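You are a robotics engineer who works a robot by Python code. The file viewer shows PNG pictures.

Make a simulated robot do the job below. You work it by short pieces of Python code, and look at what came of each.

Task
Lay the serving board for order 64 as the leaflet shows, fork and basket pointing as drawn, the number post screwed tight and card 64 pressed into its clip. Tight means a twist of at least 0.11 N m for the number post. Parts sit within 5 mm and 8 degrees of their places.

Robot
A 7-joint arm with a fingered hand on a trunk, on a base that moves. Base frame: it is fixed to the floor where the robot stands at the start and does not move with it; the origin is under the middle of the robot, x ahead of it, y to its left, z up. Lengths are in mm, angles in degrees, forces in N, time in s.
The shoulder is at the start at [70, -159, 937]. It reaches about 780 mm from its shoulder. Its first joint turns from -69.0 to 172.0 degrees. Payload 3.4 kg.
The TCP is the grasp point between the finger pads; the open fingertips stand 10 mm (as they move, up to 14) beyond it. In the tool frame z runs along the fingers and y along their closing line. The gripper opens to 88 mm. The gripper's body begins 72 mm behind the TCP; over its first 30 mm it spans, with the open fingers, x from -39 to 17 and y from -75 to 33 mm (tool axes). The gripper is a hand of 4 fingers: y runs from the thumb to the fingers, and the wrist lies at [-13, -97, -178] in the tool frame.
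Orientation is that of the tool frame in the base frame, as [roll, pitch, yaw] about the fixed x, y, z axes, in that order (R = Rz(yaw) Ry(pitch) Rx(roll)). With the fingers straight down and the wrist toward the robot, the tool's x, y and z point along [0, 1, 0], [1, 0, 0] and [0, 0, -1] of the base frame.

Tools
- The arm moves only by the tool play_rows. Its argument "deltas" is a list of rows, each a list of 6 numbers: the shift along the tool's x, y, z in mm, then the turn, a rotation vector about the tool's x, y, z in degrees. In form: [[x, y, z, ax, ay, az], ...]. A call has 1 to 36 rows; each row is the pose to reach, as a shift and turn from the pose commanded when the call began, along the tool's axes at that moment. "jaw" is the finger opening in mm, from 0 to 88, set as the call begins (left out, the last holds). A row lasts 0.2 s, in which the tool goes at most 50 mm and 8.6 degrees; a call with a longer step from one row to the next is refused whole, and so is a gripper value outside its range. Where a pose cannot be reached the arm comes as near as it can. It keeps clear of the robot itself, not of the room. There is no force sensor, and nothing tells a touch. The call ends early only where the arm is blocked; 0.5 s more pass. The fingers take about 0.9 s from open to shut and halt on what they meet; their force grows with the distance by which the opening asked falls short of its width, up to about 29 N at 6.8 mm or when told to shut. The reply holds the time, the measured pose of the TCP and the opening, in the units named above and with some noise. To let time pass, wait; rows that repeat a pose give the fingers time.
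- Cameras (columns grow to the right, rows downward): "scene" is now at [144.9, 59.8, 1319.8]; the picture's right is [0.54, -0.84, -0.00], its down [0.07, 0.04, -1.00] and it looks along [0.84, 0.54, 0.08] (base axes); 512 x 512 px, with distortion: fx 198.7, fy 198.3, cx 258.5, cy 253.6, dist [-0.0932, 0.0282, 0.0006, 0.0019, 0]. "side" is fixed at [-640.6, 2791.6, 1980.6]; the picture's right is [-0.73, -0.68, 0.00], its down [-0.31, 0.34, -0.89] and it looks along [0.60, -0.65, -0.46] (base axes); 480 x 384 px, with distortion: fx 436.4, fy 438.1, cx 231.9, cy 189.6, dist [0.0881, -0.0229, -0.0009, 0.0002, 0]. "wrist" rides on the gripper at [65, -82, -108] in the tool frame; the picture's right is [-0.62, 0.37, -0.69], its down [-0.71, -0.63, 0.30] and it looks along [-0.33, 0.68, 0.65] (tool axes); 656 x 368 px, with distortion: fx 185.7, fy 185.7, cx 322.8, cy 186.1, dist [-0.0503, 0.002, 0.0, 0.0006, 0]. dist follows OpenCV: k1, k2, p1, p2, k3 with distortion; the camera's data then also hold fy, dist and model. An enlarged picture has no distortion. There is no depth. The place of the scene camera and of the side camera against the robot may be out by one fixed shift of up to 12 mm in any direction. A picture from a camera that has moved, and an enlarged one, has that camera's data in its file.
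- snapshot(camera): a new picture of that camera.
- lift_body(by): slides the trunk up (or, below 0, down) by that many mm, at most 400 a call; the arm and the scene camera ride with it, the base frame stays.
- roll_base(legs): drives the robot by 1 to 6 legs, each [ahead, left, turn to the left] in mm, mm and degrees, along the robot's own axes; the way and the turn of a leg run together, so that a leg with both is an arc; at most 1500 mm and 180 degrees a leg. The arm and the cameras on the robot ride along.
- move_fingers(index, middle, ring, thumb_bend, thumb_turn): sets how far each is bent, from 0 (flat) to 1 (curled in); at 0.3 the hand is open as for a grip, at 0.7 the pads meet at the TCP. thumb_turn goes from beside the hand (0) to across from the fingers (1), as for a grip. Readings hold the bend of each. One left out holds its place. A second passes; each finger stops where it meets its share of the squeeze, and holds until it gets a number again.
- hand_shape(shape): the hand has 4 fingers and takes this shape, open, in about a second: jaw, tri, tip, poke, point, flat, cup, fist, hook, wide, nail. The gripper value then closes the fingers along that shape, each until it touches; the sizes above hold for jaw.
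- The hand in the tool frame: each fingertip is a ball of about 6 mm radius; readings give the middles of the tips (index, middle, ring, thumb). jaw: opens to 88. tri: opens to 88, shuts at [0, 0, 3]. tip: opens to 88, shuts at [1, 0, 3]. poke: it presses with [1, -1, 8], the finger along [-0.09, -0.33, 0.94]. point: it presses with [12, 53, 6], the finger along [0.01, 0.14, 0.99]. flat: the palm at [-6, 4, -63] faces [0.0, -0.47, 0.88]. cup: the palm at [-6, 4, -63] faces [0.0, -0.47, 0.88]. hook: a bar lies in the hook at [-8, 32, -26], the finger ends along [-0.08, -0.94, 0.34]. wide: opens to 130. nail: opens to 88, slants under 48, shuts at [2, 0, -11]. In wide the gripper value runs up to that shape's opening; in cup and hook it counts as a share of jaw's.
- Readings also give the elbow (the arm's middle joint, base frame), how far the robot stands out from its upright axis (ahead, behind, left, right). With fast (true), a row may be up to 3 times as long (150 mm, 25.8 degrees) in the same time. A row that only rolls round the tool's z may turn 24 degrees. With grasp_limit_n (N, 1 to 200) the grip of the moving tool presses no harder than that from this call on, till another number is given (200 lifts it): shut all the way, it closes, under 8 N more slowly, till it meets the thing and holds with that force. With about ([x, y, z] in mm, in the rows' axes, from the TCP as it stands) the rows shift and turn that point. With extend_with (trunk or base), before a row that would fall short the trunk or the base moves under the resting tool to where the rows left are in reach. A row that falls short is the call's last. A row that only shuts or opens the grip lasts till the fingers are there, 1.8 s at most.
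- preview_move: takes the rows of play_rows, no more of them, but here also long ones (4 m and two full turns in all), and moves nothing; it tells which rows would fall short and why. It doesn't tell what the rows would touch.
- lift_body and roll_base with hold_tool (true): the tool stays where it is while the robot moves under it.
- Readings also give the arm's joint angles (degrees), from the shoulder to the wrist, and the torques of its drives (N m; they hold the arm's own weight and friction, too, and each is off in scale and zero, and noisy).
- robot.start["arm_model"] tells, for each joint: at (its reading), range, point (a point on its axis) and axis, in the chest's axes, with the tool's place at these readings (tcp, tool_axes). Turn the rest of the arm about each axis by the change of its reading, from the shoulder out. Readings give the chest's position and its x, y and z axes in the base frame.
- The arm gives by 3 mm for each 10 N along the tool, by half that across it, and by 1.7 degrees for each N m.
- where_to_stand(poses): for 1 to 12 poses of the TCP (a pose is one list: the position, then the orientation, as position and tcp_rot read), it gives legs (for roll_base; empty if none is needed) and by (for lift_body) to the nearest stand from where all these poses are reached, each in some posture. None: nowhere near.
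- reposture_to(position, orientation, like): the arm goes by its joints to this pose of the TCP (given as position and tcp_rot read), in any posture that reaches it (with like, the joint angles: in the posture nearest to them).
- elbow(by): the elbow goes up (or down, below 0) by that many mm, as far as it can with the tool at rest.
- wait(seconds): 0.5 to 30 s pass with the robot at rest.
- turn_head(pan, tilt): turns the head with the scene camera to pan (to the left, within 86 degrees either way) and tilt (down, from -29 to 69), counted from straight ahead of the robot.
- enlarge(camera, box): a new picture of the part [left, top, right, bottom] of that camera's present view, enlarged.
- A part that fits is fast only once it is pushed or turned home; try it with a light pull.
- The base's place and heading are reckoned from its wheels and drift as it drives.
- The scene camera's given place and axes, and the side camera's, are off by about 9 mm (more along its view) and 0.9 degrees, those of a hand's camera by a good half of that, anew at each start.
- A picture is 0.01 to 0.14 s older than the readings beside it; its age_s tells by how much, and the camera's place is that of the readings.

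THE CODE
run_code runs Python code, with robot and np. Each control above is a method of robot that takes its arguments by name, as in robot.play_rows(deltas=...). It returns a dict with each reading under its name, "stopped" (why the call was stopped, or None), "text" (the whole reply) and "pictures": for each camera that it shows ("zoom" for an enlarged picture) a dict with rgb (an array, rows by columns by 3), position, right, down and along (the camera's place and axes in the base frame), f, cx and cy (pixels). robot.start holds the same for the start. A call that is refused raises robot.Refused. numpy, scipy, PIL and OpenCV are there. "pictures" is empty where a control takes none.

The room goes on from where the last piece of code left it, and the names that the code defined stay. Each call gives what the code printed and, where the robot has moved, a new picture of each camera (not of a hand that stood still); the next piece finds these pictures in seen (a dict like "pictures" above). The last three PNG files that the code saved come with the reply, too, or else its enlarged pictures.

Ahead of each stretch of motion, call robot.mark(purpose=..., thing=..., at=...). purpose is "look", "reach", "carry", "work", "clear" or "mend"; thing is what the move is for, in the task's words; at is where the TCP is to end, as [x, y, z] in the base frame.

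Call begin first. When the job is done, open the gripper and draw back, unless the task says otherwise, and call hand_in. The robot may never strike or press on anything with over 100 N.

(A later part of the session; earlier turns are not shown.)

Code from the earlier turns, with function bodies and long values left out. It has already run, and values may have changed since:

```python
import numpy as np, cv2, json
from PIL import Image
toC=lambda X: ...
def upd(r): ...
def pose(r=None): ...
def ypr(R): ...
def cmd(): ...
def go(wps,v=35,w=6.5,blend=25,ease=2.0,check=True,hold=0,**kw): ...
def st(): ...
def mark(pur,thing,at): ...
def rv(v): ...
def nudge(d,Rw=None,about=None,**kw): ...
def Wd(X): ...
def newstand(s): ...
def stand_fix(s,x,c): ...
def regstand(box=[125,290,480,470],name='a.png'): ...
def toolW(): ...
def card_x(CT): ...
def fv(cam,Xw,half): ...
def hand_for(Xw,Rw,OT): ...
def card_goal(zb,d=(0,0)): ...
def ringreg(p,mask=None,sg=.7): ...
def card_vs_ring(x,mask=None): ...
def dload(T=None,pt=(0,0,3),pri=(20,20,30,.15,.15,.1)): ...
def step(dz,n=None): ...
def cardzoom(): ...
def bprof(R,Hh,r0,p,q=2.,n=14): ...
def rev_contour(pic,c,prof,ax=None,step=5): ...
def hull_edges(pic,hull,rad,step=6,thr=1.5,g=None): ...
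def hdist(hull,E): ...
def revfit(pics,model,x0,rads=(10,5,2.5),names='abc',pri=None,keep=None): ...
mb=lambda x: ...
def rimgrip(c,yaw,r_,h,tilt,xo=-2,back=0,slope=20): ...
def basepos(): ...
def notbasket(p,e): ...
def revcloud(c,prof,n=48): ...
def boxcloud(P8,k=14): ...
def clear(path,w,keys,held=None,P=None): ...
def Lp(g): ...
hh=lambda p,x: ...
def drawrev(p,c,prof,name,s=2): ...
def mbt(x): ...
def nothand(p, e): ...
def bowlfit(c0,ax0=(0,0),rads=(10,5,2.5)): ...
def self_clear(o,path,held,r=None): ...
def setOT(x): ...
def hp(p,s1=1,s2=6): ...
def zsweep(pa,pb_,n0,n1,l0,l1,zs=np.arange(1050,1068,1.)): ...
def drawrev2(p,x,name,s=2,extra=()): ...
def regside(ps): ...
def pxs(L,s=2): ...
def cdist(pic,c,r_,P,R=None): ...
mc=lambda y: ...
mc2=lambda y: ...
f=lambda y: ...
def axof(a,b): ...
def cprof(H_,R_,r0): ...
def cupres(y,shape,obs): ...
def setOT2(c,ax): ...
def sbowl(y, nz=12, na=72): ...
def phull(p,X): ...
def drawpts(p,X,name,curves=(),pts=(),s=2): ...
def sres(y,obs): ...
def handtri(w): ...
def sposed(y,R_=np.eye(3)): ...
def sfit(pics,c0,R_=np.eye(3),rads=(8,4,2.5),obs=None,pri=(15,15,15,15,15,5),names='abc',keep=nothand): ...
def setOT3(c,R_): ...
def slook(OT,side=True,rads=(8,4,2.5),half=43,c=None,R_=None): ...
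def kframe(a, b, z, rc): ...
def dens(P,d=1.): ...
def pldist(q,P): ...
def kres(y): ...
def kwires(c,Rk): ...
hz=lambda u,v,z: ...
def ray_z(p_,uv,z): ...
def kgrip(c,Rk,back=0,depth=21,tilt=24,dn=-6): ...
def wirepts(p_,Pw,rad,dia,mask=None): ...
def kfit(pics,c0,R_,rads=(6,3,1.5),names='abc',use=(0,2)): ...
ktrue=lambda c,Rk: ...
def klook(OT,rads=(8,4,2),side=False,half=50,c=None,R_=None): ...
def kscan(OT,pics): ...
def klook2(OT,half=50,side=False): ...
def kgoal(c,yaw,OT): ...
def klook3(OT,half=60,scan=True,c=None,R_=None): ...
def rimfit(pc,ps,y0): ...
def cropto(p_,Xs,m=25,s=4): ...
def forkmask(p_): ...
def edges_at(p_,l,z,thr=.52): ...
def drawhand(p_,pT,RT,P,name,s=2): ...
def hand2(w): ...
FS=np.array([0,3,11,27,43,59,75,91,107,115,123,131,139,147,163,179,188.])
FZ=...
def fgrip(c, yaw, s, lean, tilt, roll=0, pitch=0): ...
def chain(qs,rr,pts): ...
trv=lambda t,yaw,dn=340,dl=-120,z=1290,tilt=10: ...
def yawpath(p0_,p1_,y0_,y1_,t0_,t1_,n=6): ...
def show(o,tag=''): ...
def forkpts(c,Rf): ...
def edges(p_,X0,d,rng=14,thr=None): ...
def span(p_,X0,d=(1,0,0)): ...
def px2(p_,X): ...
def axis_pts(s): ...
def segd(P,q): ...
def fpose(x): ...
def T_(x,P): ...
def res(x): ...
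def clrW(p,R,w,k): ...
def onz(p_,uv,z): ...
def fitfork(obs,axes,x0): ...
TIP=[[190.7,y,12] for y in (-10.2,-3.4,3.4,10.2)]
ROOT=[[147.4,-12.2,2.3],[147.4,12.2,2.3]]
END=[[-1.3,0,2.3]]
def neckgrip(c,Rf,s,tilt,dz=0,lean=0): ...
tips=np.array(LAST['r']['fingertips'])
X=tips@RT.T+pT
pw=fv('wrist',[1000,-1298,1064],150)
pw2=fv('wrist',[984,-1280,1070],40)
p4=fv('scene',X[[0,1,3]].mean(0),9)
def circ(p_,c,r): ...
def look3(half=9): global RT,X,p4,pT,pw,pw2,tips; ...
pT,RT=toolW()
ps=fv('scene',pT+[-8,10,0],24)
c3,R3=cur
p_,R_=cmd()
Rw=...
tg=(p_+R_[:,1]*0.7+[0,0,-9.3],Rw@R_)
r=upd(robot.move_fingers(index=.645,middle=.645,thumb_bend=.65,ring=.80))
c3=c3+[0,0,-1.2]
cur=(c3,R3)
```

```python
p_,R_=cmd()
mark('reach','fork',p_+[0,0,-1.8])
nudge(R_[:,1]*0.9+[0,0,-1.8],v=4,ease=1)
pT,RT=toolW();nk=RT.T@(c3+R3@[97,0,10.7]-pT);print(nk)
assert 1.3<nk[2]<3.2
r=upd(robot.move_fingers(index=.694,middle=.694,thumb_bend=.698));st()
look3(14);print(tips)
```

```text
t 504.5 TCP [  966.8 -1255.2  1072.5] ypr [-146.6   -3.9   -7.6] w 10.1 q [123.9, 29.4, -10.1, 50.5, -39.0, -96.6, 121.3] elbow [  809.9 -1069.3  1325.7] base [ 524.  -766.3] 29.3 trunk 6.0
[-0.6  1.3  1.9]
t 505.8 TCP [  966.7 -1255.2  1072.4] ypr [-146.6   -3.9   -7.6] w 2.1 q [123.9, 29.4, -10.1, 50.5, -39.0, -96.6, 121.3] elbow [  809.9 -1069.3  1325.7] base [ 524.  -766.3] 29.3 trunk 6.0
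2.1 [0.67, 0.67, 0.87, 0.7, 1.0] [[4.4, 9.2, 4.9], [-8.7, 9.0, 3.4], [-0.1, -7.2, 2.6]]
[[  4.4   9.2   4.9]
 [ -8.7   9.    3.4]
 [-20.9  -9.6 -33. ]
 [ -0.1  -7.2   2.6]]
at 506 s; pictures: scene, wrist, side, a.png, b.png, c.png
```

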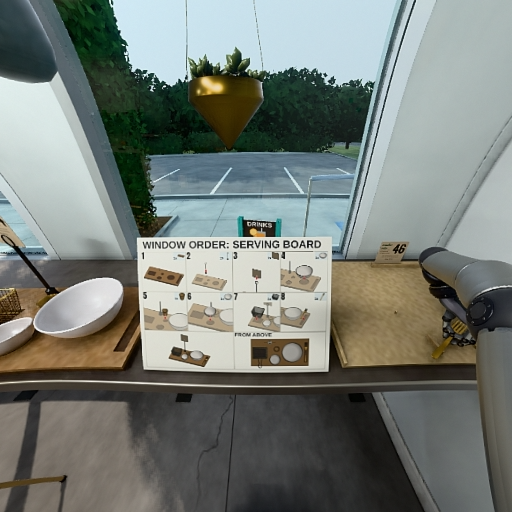

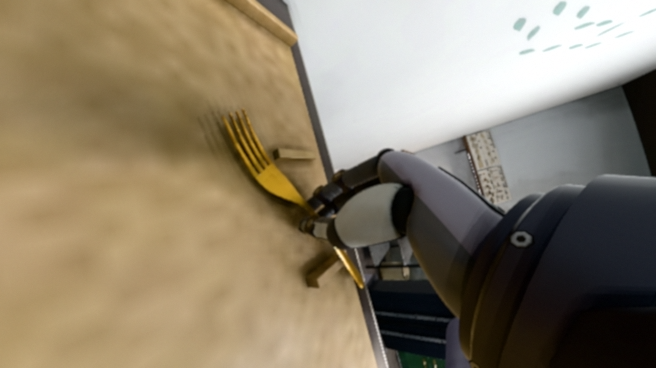

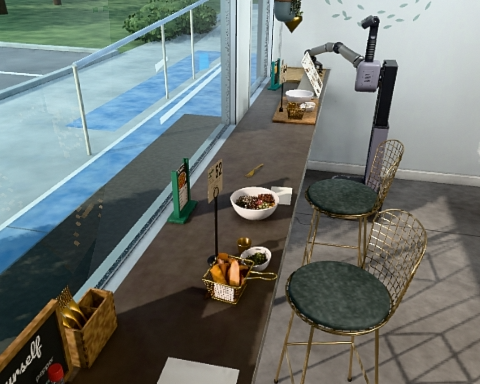

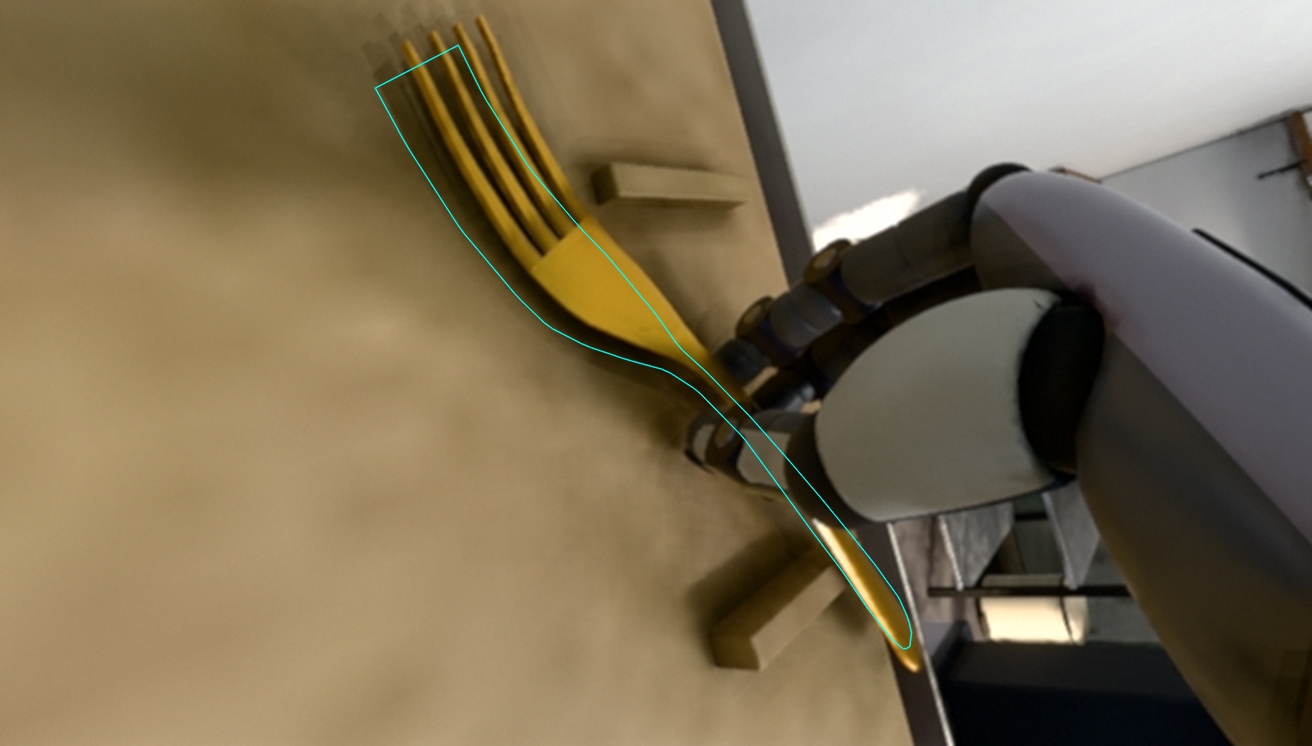

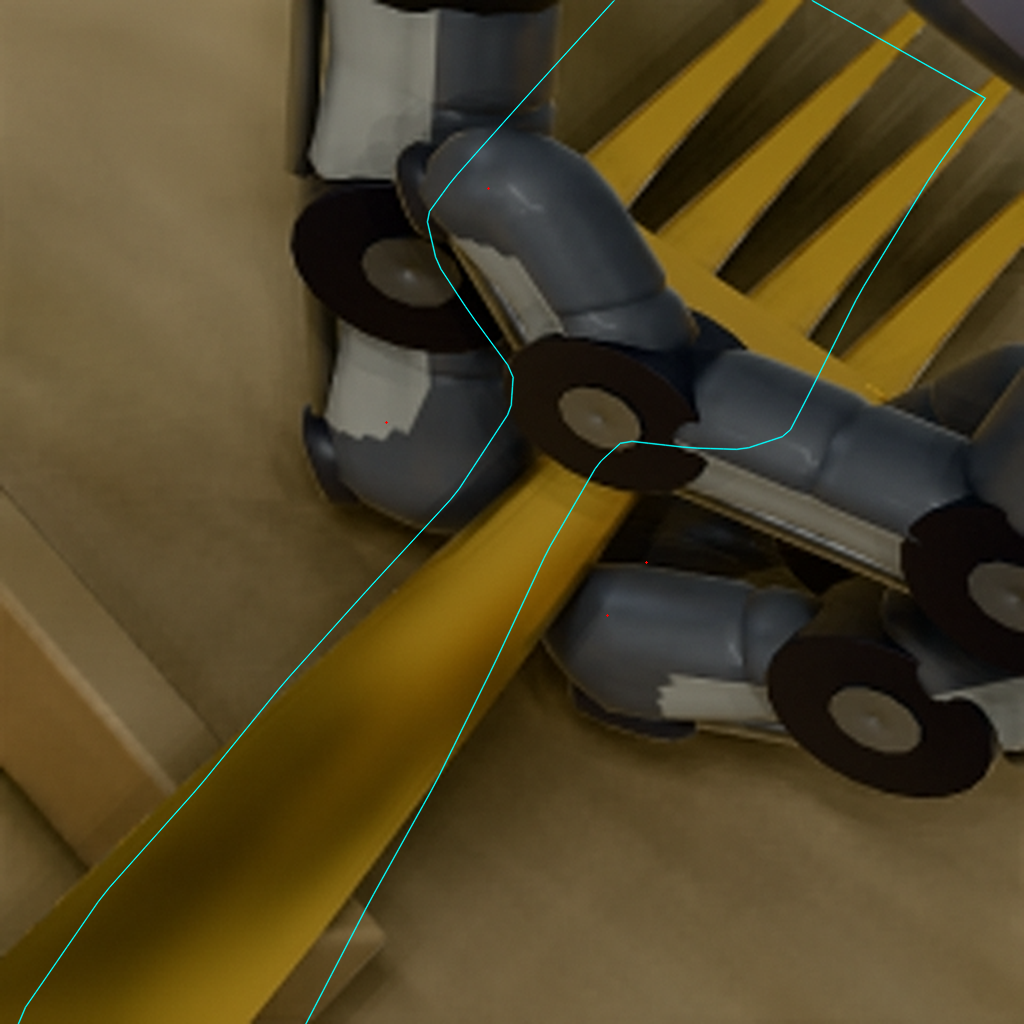

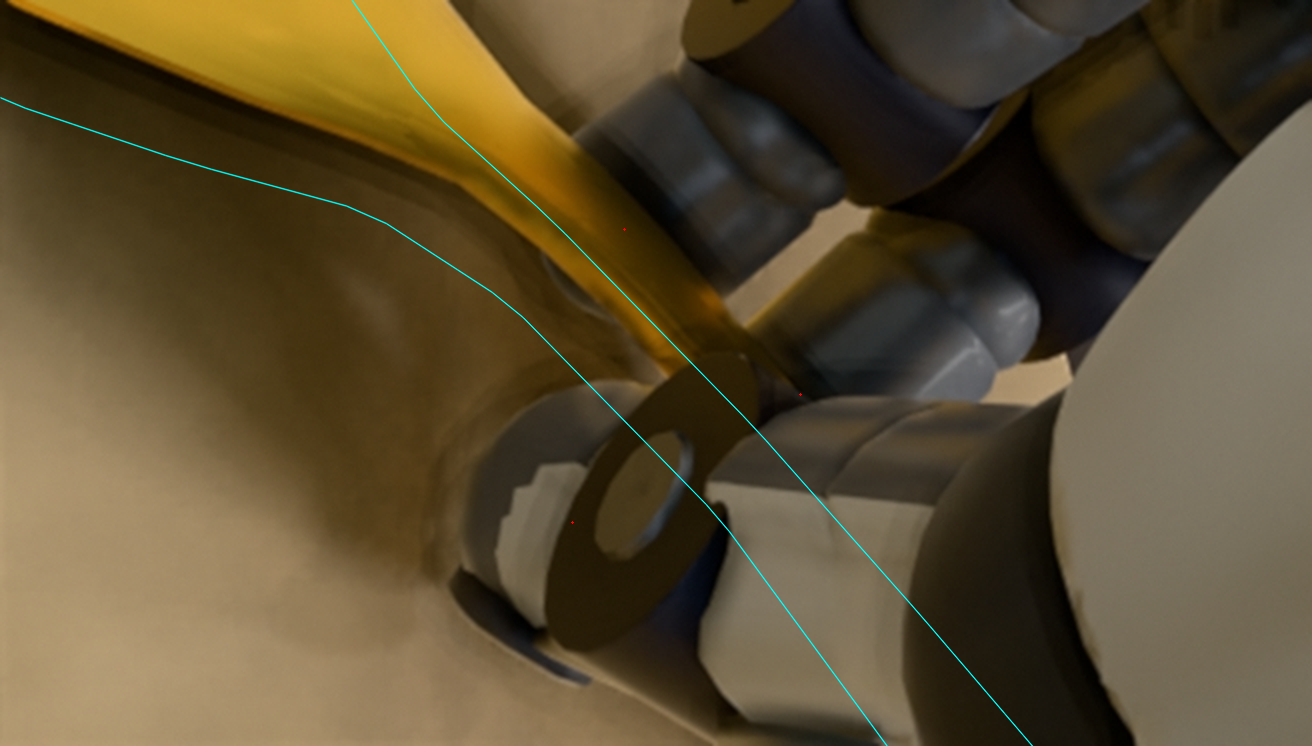

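```python
ps=fv('scene',pT+[-8,10,3],26);drawpts(ps,None,'b.png');drawpts(pw2,None,'c.png');drawpts(pw,None,'a.png')
```

```text
at 506 s; pictures: b.png, c.png, a.png
```

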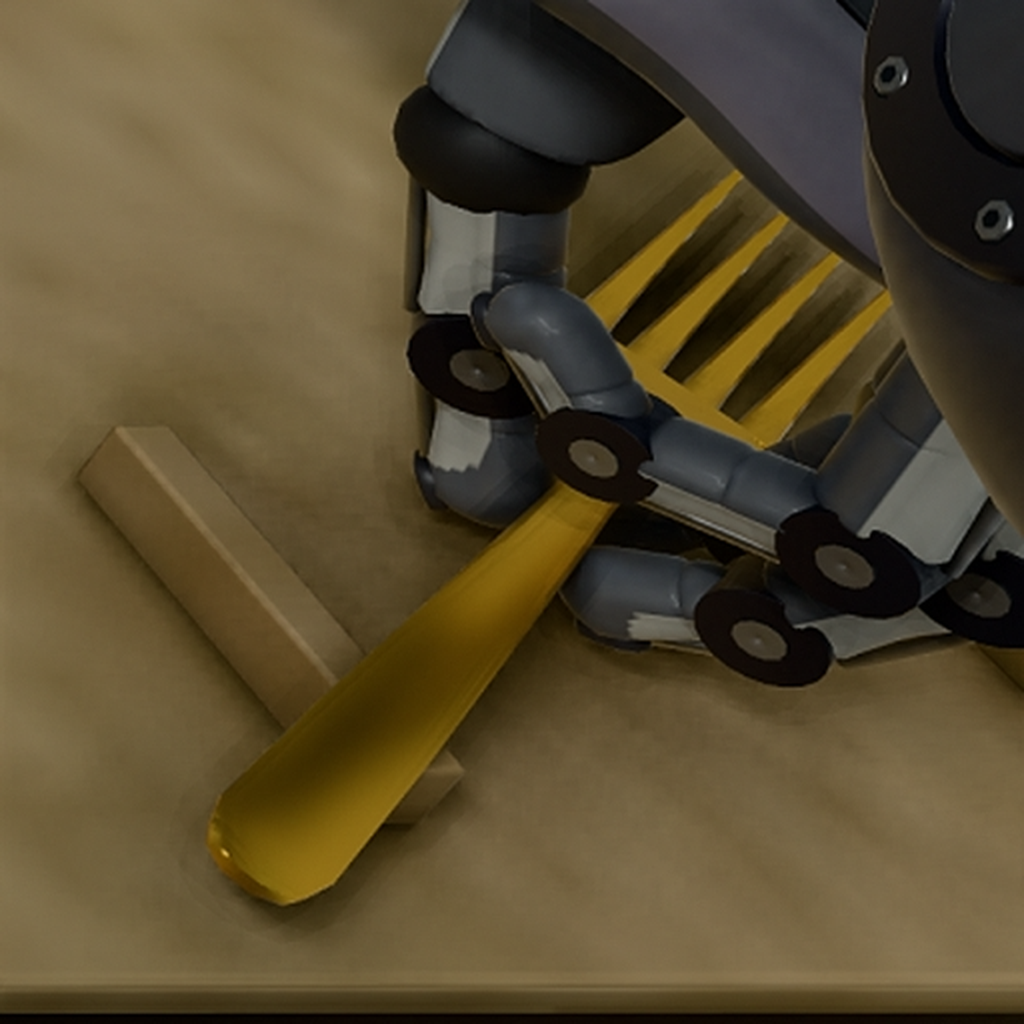

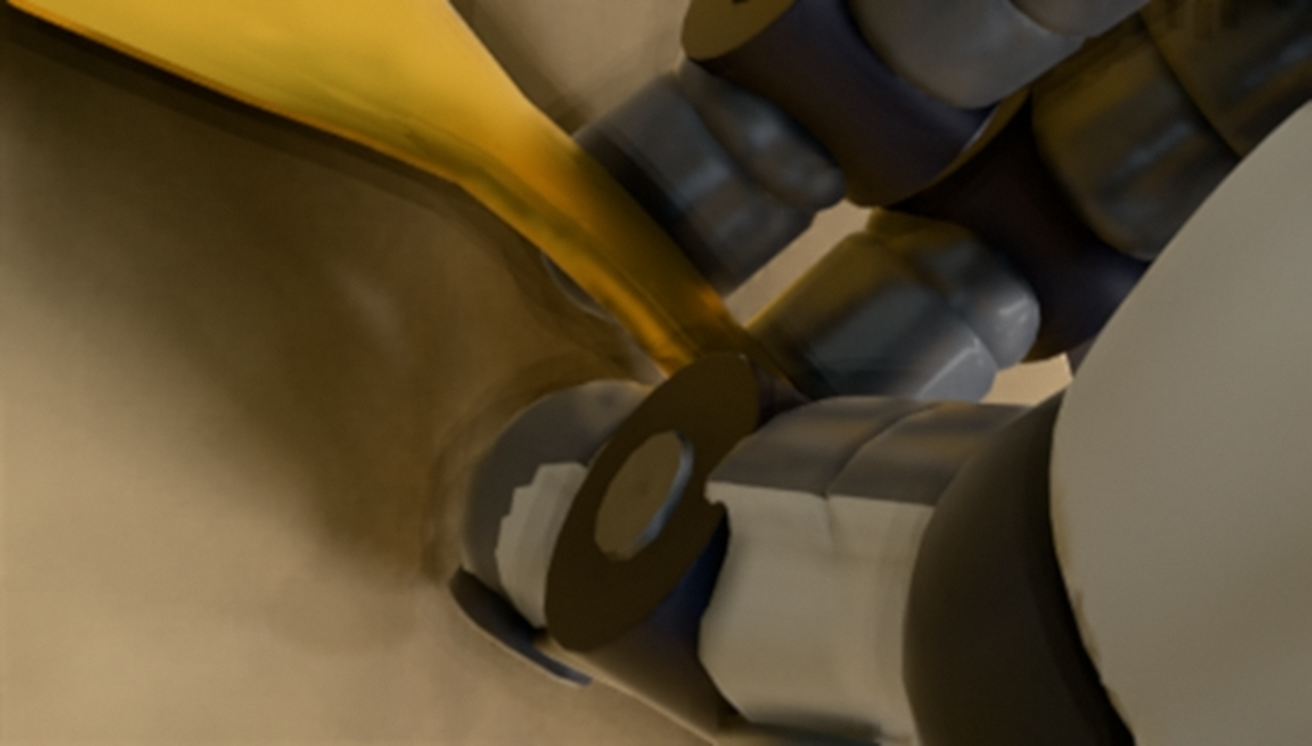

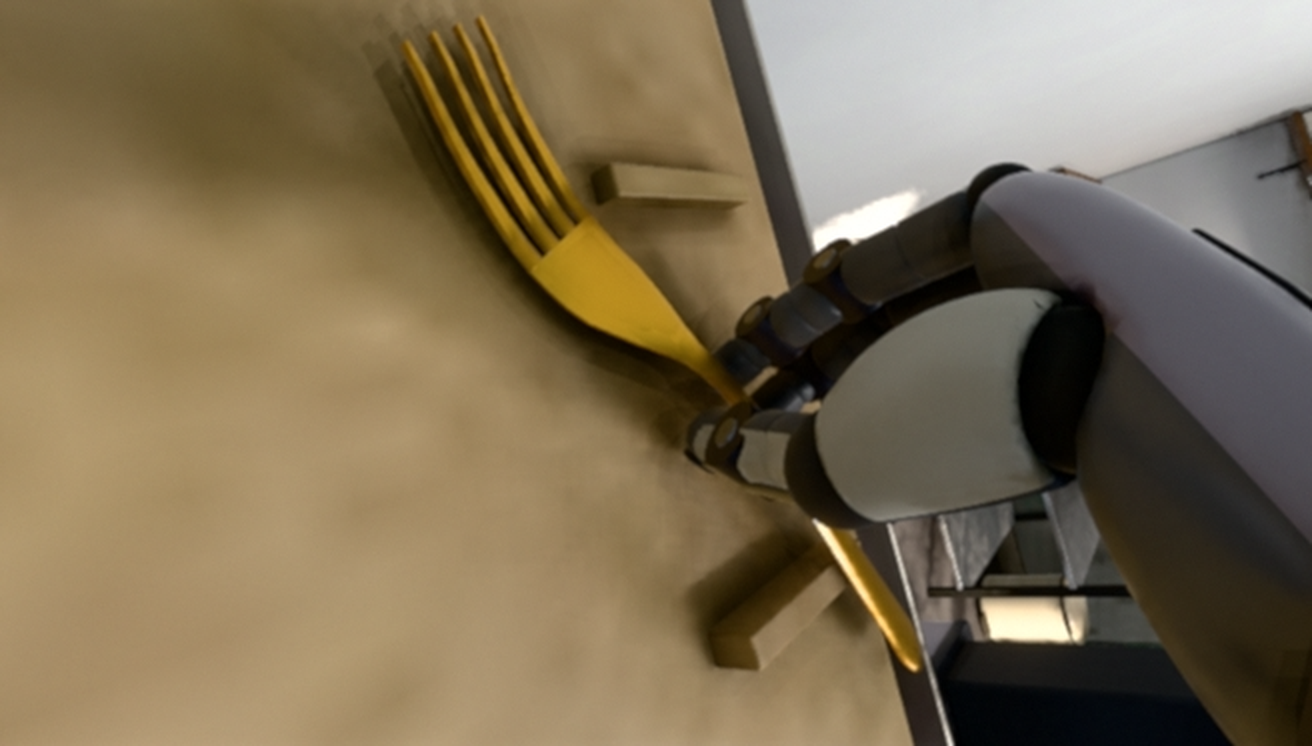

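```python
xF,cur=fitfork([(pw,TIP,[(480,18),(457,25),(433,33),(406,43)]),(pw,ROOT,[(590,218),(530,273)]),(ps,END,[(236,882)]),(pw,END,[(916,670)]),(ps,ROOT[:1],[(770,447)])],
  [(pw2,(40,125),[(494,140),(600,232),(700,340)]),(ps,(0,125),[(345,775),(440,668),(530,565),(583,500)])],[968,-1261,1075,-60,3,0])
c3,R3=cur
for s in (78,85,92,99,106): print(s,RT.T@(c3+R3@[s,0,np.interp(s,FS,FZ)]-pT))
print('tips in fork frame',((X-c3)@R3)[[0,1,3]])
print(c3+np.array([[147,-12.3,1.3],[147,12.3,1.3],[33,-6,6],[33,6,6]])@R3.T)
drawpts(pw,None,'a.png',curves=[forkpts(*cur)]);drawpts(ps,None,'b.png',curves=[forkpts(*cur)],pts=[X])
```

```text
[  964.9 -1260.   1073.1   -59.1     3.7     7.1] [ -2.  -1.  -1.  -0.  -1.  -0.  -1.  -1.   6.  -2.   9.  -2.   2.   3.
   0. -17.  -5.   8.   2.   1.  -2.  -5.  -4.  -3.  -1.]
0 [  929.5 -1199.2  1070.8] [-96.7  -1.3  14.5]
42 [  950.7 -1235.7  1072.9] [-55.2   1.2   7. ]
70 [  964.9 -1260.   1073.3] [-27.4   2.6   2.9]
90 [  975.  -1277.3  1073.4] [-7.6  3.6  0.2]
145 [ 1003.9 -1323.2  1060.3] [47.9  3.7  6.1]
190 [ 1026.3 -1362.9  1067. ] [92.1  7.2 -6.4]
78 [-19.5   3.    1.8]
85 [-12.6   3.4   0.9]
92 [-5.6  3.7  0.1]
99 [ 1.4  3.9 -0. ]
106 [ 8.4  4.  -0.2]
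tips in fork frame [[101.9  -6.1   6.6]
 [ 88.9  -5.9   8.9]
 [ 96.9  10.3   6. ]]
[[  994.4 -1331.1  1058.7]
 [ 1015.5 -1318.8  1061.7]
 [  941.1 -1230.9  1071.5]
 [  951.3 -1224.9  1073. ]]
at 506 s; pictures: a.png, b.png
```

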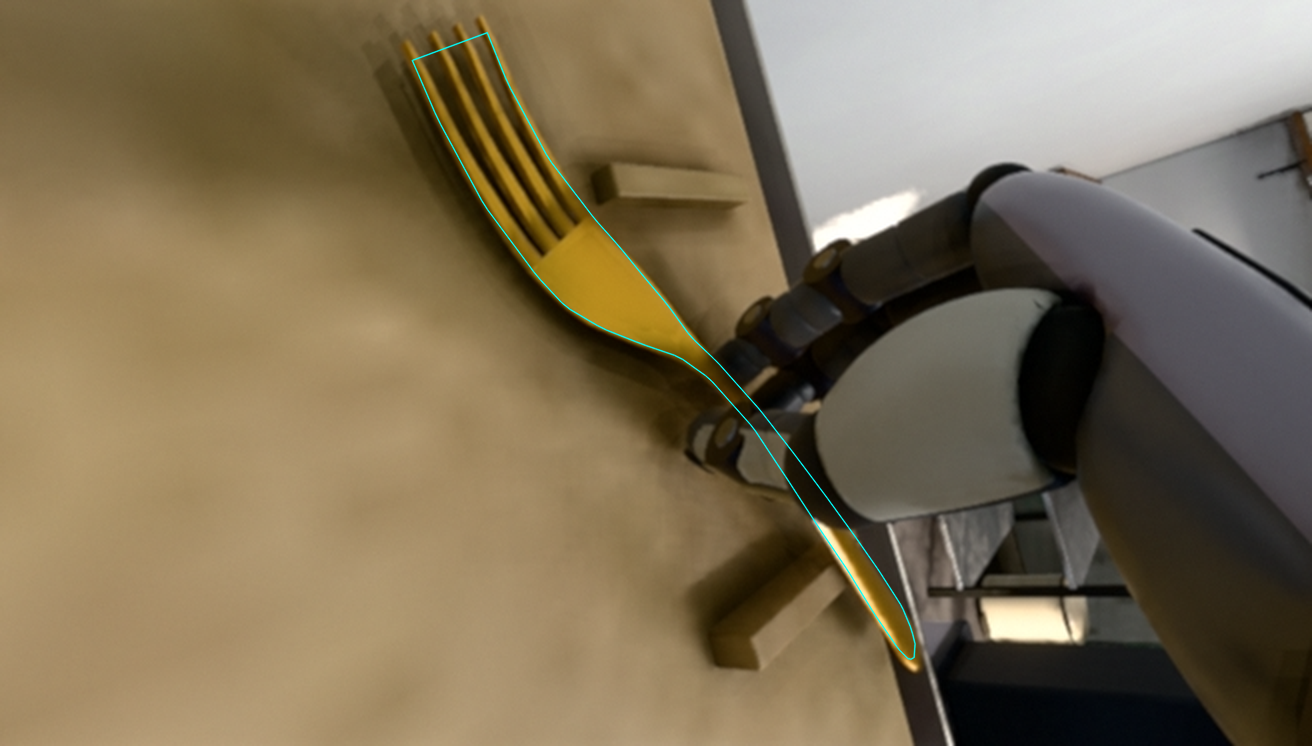

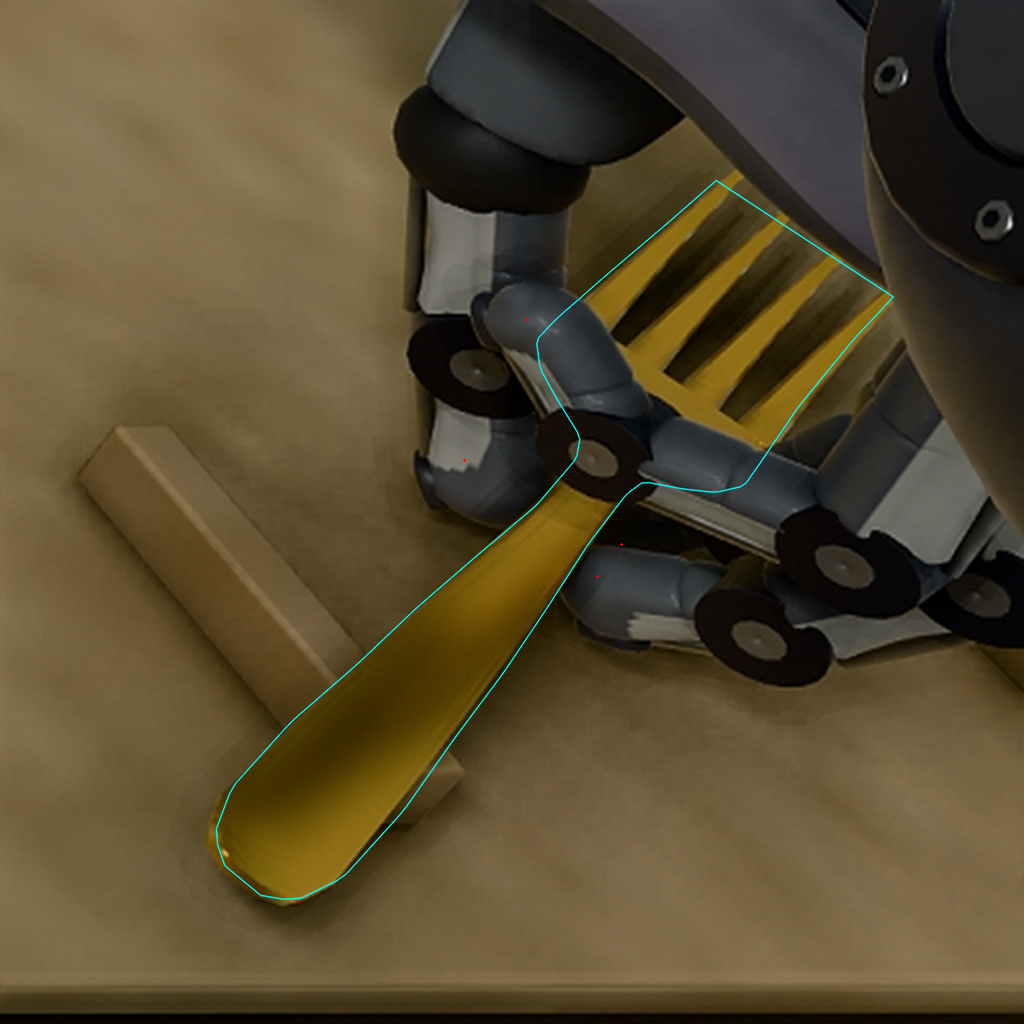

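```python
im0=robot.enlarge(camera='wrist',box=[170,90,410,300])['pictures']['zoom']['rgb']
OTf=setOT3(c3,R3)
mark('carry','fork',cmd()[0]+[0,0,15])
nudge([0,0,15],v=5,ease=1.5)
pT,RT=toolW();cur=(pT+RT@OTf[0],RT@OTf[1])
look3(20)
im1=robot.enlarge(camera='wrist',box=[170,90,410,300])['pictures']['zoom']['rgb']
Image.fromarray(np.hstack([im0,im1])).save('c.png')
```

```text
t 507.5 TCP [  965.  -1254.7  1087. ] ypr [-146.6   -3.9   -7.6] w 0.9 q [125.5, 29.0, -10.9, 50.3, -39.1, -98.1, 120.3] elbow [  809.3 -1067.   1328.6] base [ 524.  -766.3] 29.3 trunk 6.0
0.9 [0.66, 0.68, 0.87, 0.71, 1.0] [[4.4, 9.2, 4.9], [-10.0, 8.0, 2.1], [0.7, -5.5, 2.7]]
at 507 s; pictures: scene, wrist, side, a.png, b.png, c.png
```

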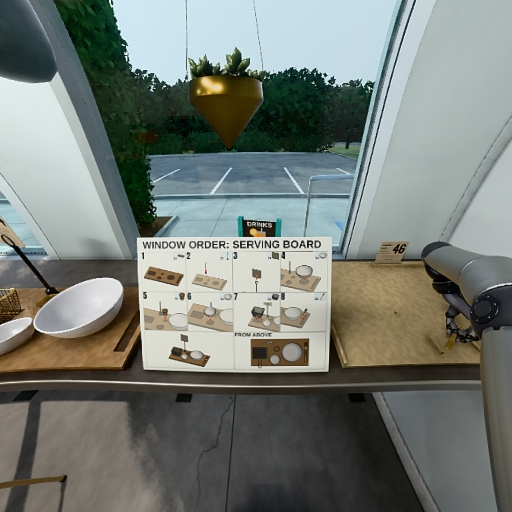

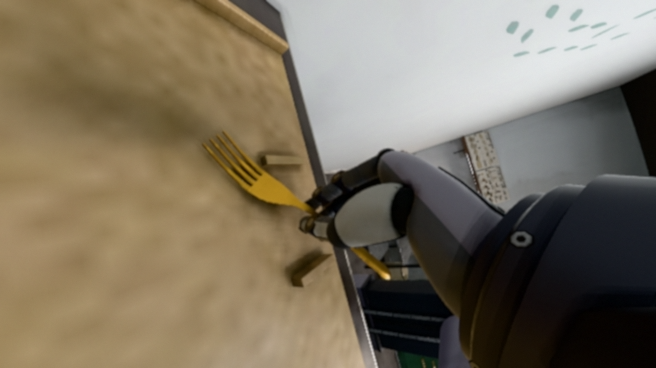

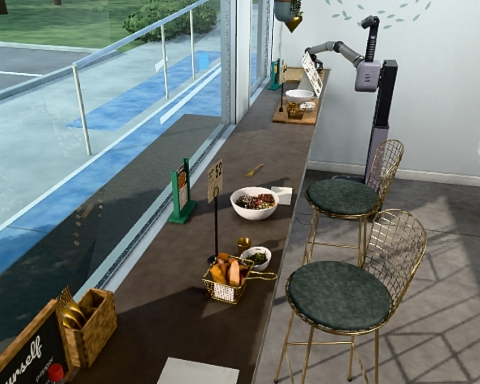

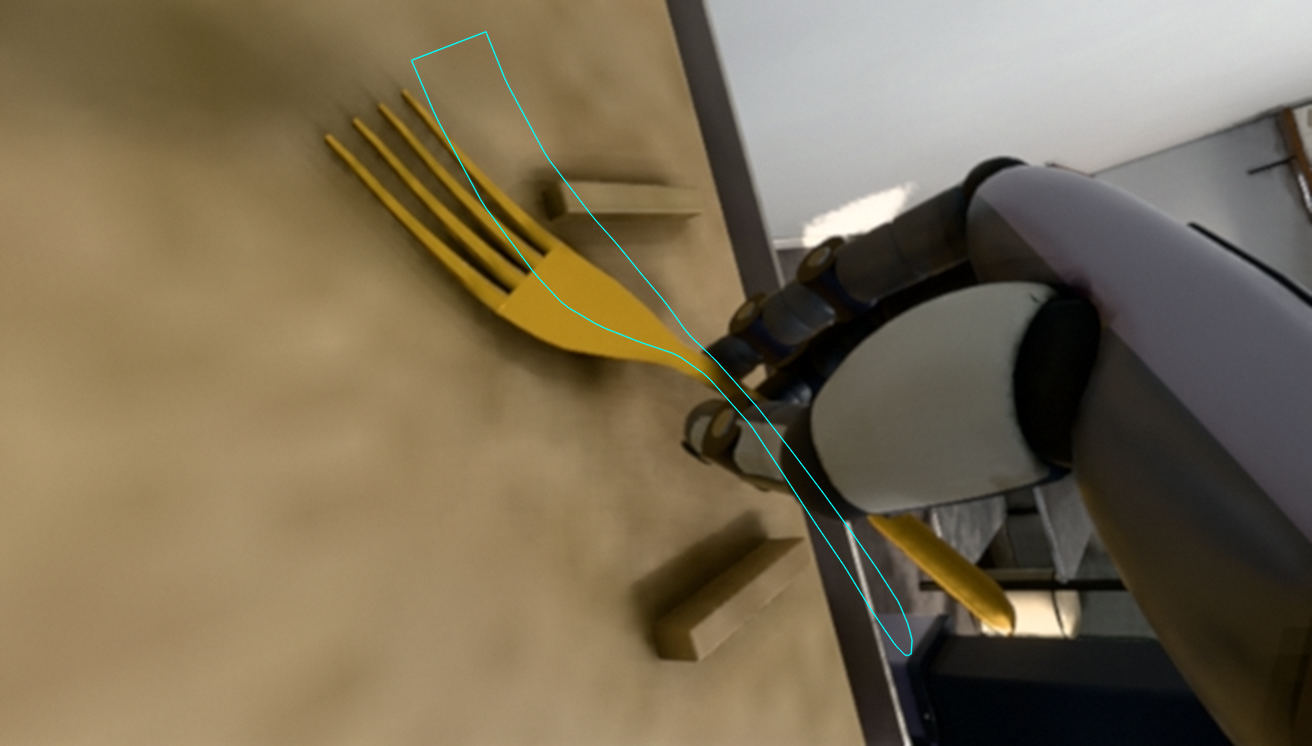

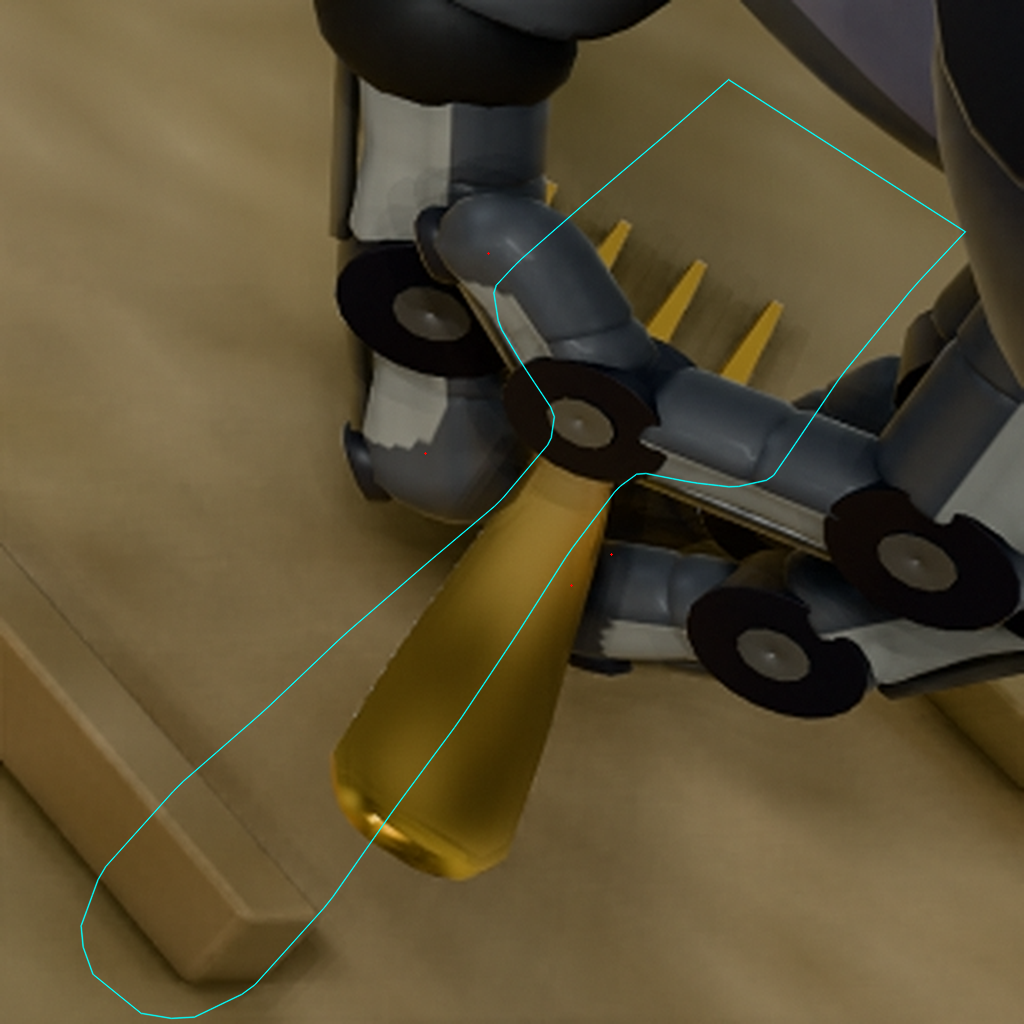

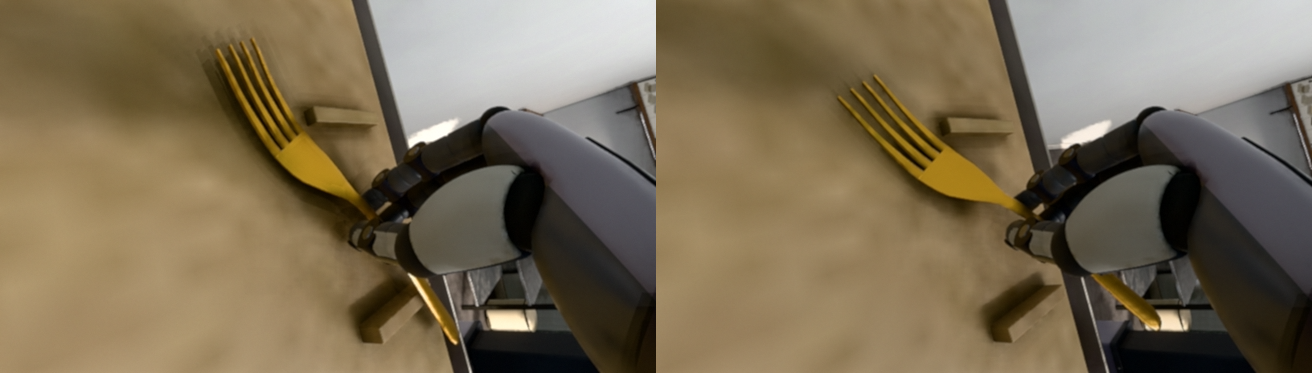

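```python
mark('mend','fork',cmd()[0])
r=upd(robot.move_fingers(index=.685,middle=.685,thumb_bend=.70,ring=.80));print(r['time'],r['bend'],r['fingertips'])
r=upd(robot.play_rows(deltas=[[0]*6]*2,grasp_limit_n=14));print(r['time'],r['bend'],r['fingertips'],r['shape'])
look3(20)
```

```text
508.9 [0.66, 0.68, 0.86, 0.69, 1.0] [[4.4, 9.2, 4.9], [-8.8, 7.7, 2.9], [-20.3, -10.7, -30.6], [-0.9, -10.3, 2.5]]
510.0 [0.64, 0.68, 0.84, 0.69, 1.0] [[3.5, 10.8, 3.3], [-8.8, 7.7, 2.9], [-20.7, -11.3, -25.3], [-1.0, -6.1, 2.5]] fingers
3.3 [0.64, 0.68, 0.84, 0.69, 1.0] [[3.5, 10.8, 3.3], [-8.8, 7.7, 2.9], [-1.0, -6.1, 2.5]]
at 510 s; pictures: scene, wrist, side, a.png, b.png, c.png
```

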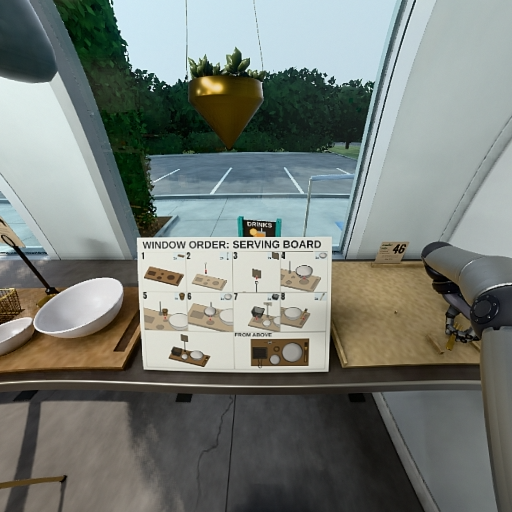

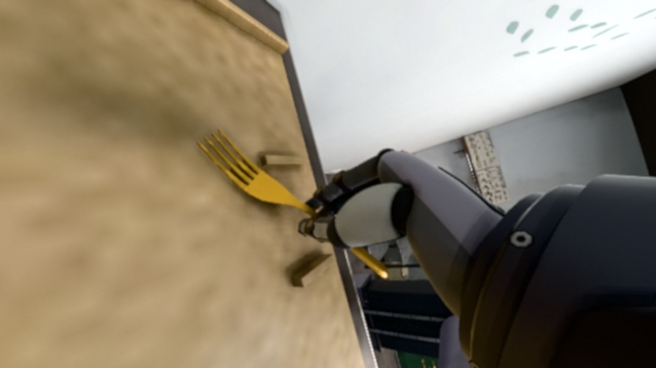

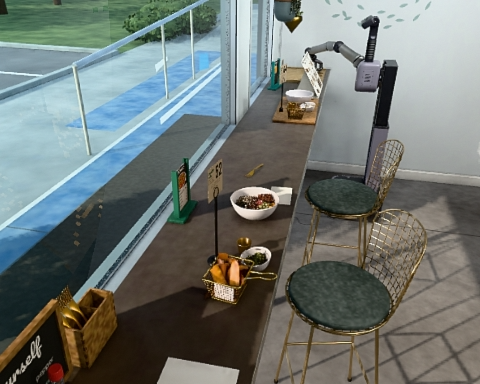

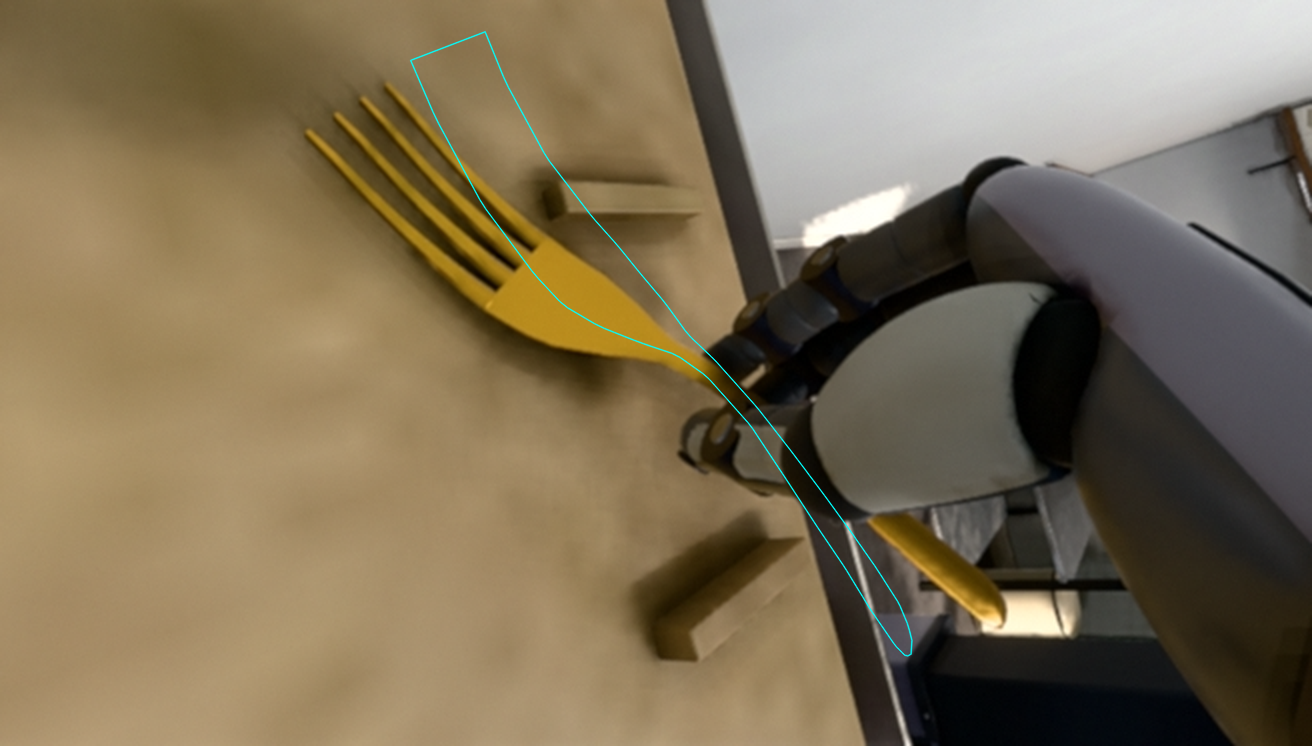

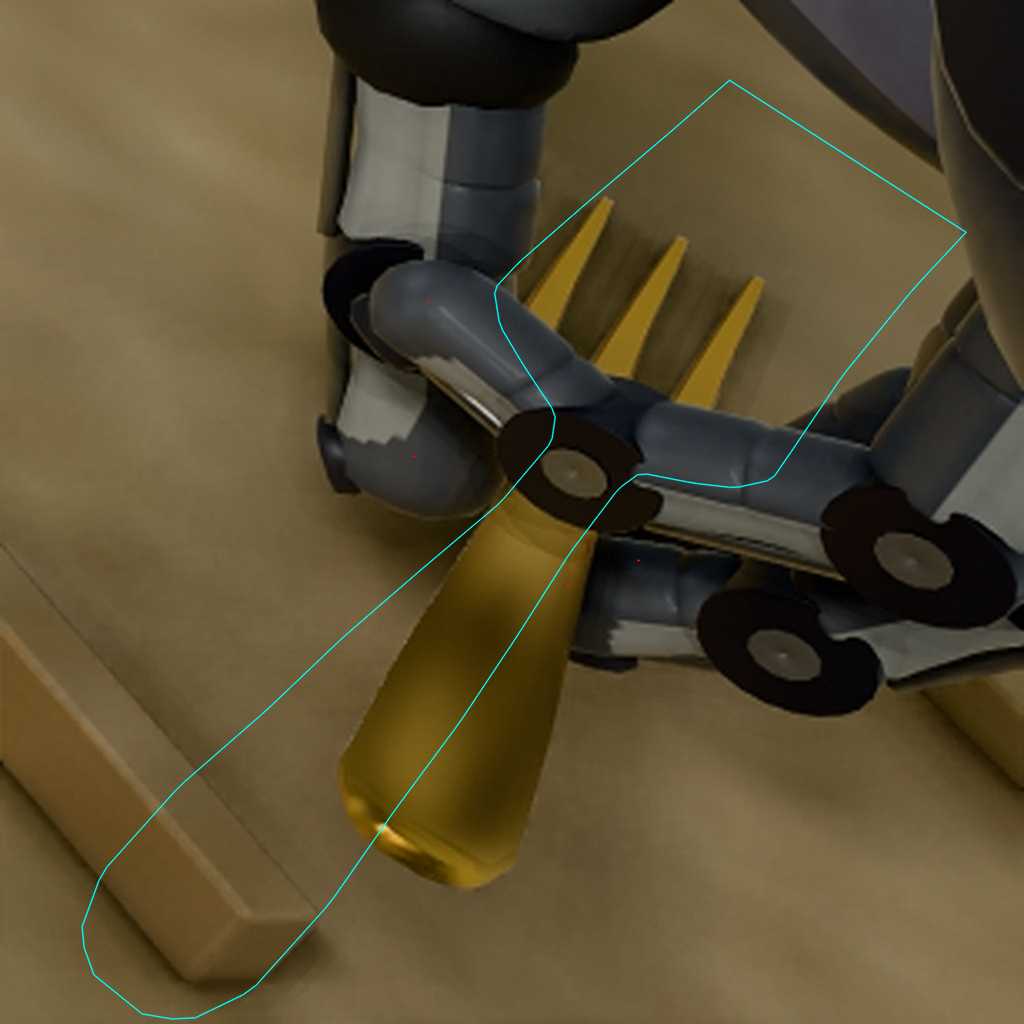

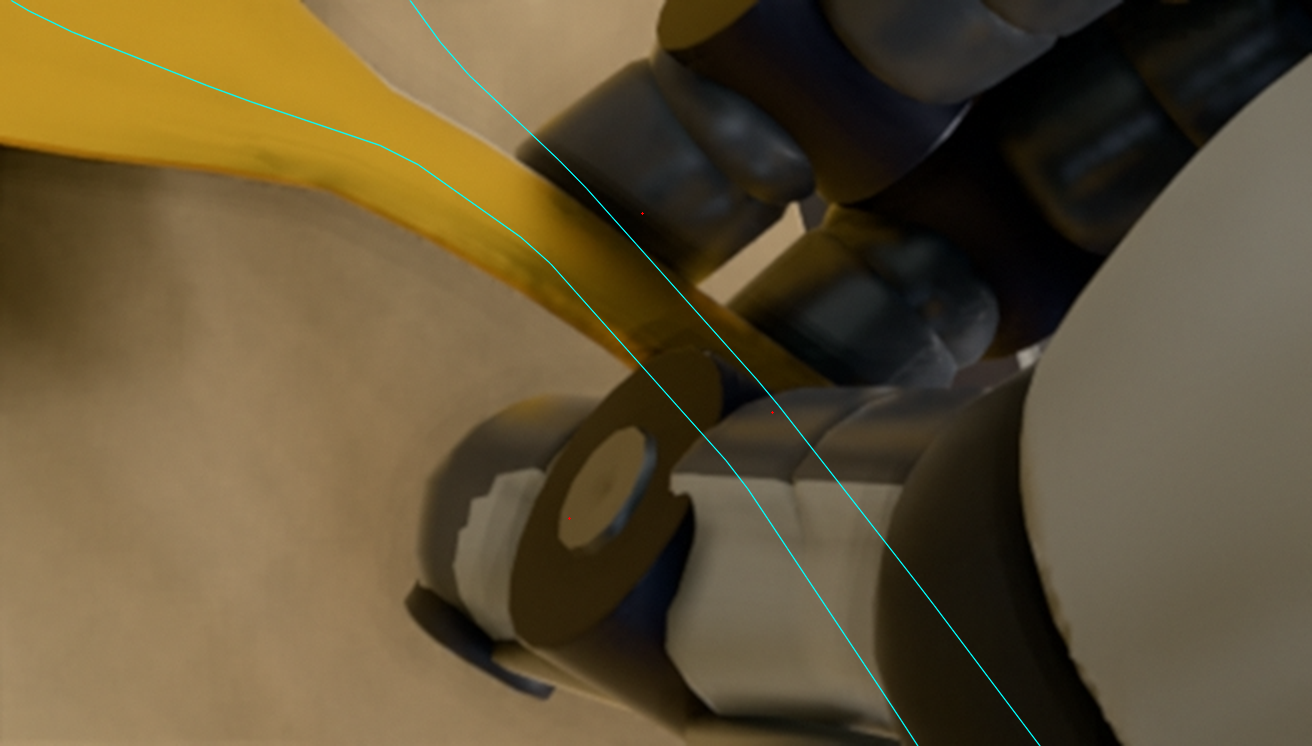

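```python
xF,cur=fitfork([(pw,TIP,[(387,85),(362,99),(336,115),(307,131)]),(pw,ROOT,[(547,236),(487,308)]),(p4,END,[(388,845)]),(pw,END,[(1000,625)]),(p4,TIP[:3],[(758,280),(682,240),(608,201)])],
  [(pw2,(40,125),[(355,138),(500,218),(660,325)]),(p4,(0,125),[(460,700),(500,610),(535,540)])],[968,-1261,1092,-54,19,0])
c3,R3=cur
for s in (66,78,85,92,99,106): print(s,RT.T@(c3+R3@[s,0,np.interp(s,FS,FZ)]-pT))
print('tips in fork frame',((X-c3)@R3))
print(c3+np.array([[171,0,4.5],[179,0,7],[190,0,12],[33,0,6]])@R3.T)
def onplane(p_,uv,P0,N):
    u,v=(np.array(uv,float)+.5)/2-.5;d=p_['along']+p_['right']*(u-p_['cx'])/p_['f']+p_['down']*(v-p_['cy'])/p_['f'];o=toC(p_['position']);d=toC(p_['position']+d)-o
    return o+d*((P0-o)@N)/(d@N)
for nm,uv,x_ in [('ring DIP',(574,474),-28.5),('ring PIP',(912,561),-31),('mid DIP',(784,655),-16)]:
    print(nm,RT.T@(onplane(p4,uv,pT+RT@[x_,0,0],RT[:,0])-pT))
drawpts(pw,None,'a.png',curves=[forkpts(*cur)]);drawpts(p4,None,'b.png',curves=[forkpts(*cur)],pts=[X])
```

```text
[  965.7 -1264.1  1096.1   -54.8    19.2     1.7] [ -0.  -3.   0.  -3.  -0.  -4.  -0.  -4.   7.   2.   4.  -2.  -0.   5.
   1. -10.  -3.   5.  -4.   3.  -5.   0.   4.   5.   2.  -3.  -4.  -8.]
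0 [  926.4 -1208.1  1112.6] [-93.2   7.  -13. ]
42 [  950.1 -1241.9  1103.4] [-51.1   5.1  -9.5]
70 [  965.7 -1264.2  1096.3] [-23.2   3.7  -6.2]
90 [  976.8 -1280.   1091.1] [-3.3  2.7 -3.6]
145 [ 1005.2 -1319.7  1063.9] [48.6 -1.1 16.7]
190 [ 1031.3 -1357.2  1058.3] [94.6 -2.8 16.1]
66 [-27.2   3.9  -6.7]
78 [-15.2   3.3  -5.2]
85 [-8.3  3.  -4.3]
92 [-1.4  2.6 -3.2]
99 [ 5.4  2.2 -1.5]
106 [12.2  1.8  0.2]
tips in fork frame [[97.6 -8.9  6.2]
 [85.7 -5.3  3.9]
 [69.5 16.6 27.4]
 [94.   8.1  4.7]]
[[ 1019.9 -1340.7  1058.4]
 [ 1024.6 -1347.6  1058.1]
 [ 1031.5 -1357.5  1059.2]
 [  945.  -1234.6  1105.2]]
ring DIP [-28.5   3.5 -19.8]
ring PIP [-31.   23.8 -29.9]
mid DIP [-16.   21.7  -6. ]
at 510 s; pictures: a.png, b.png
```

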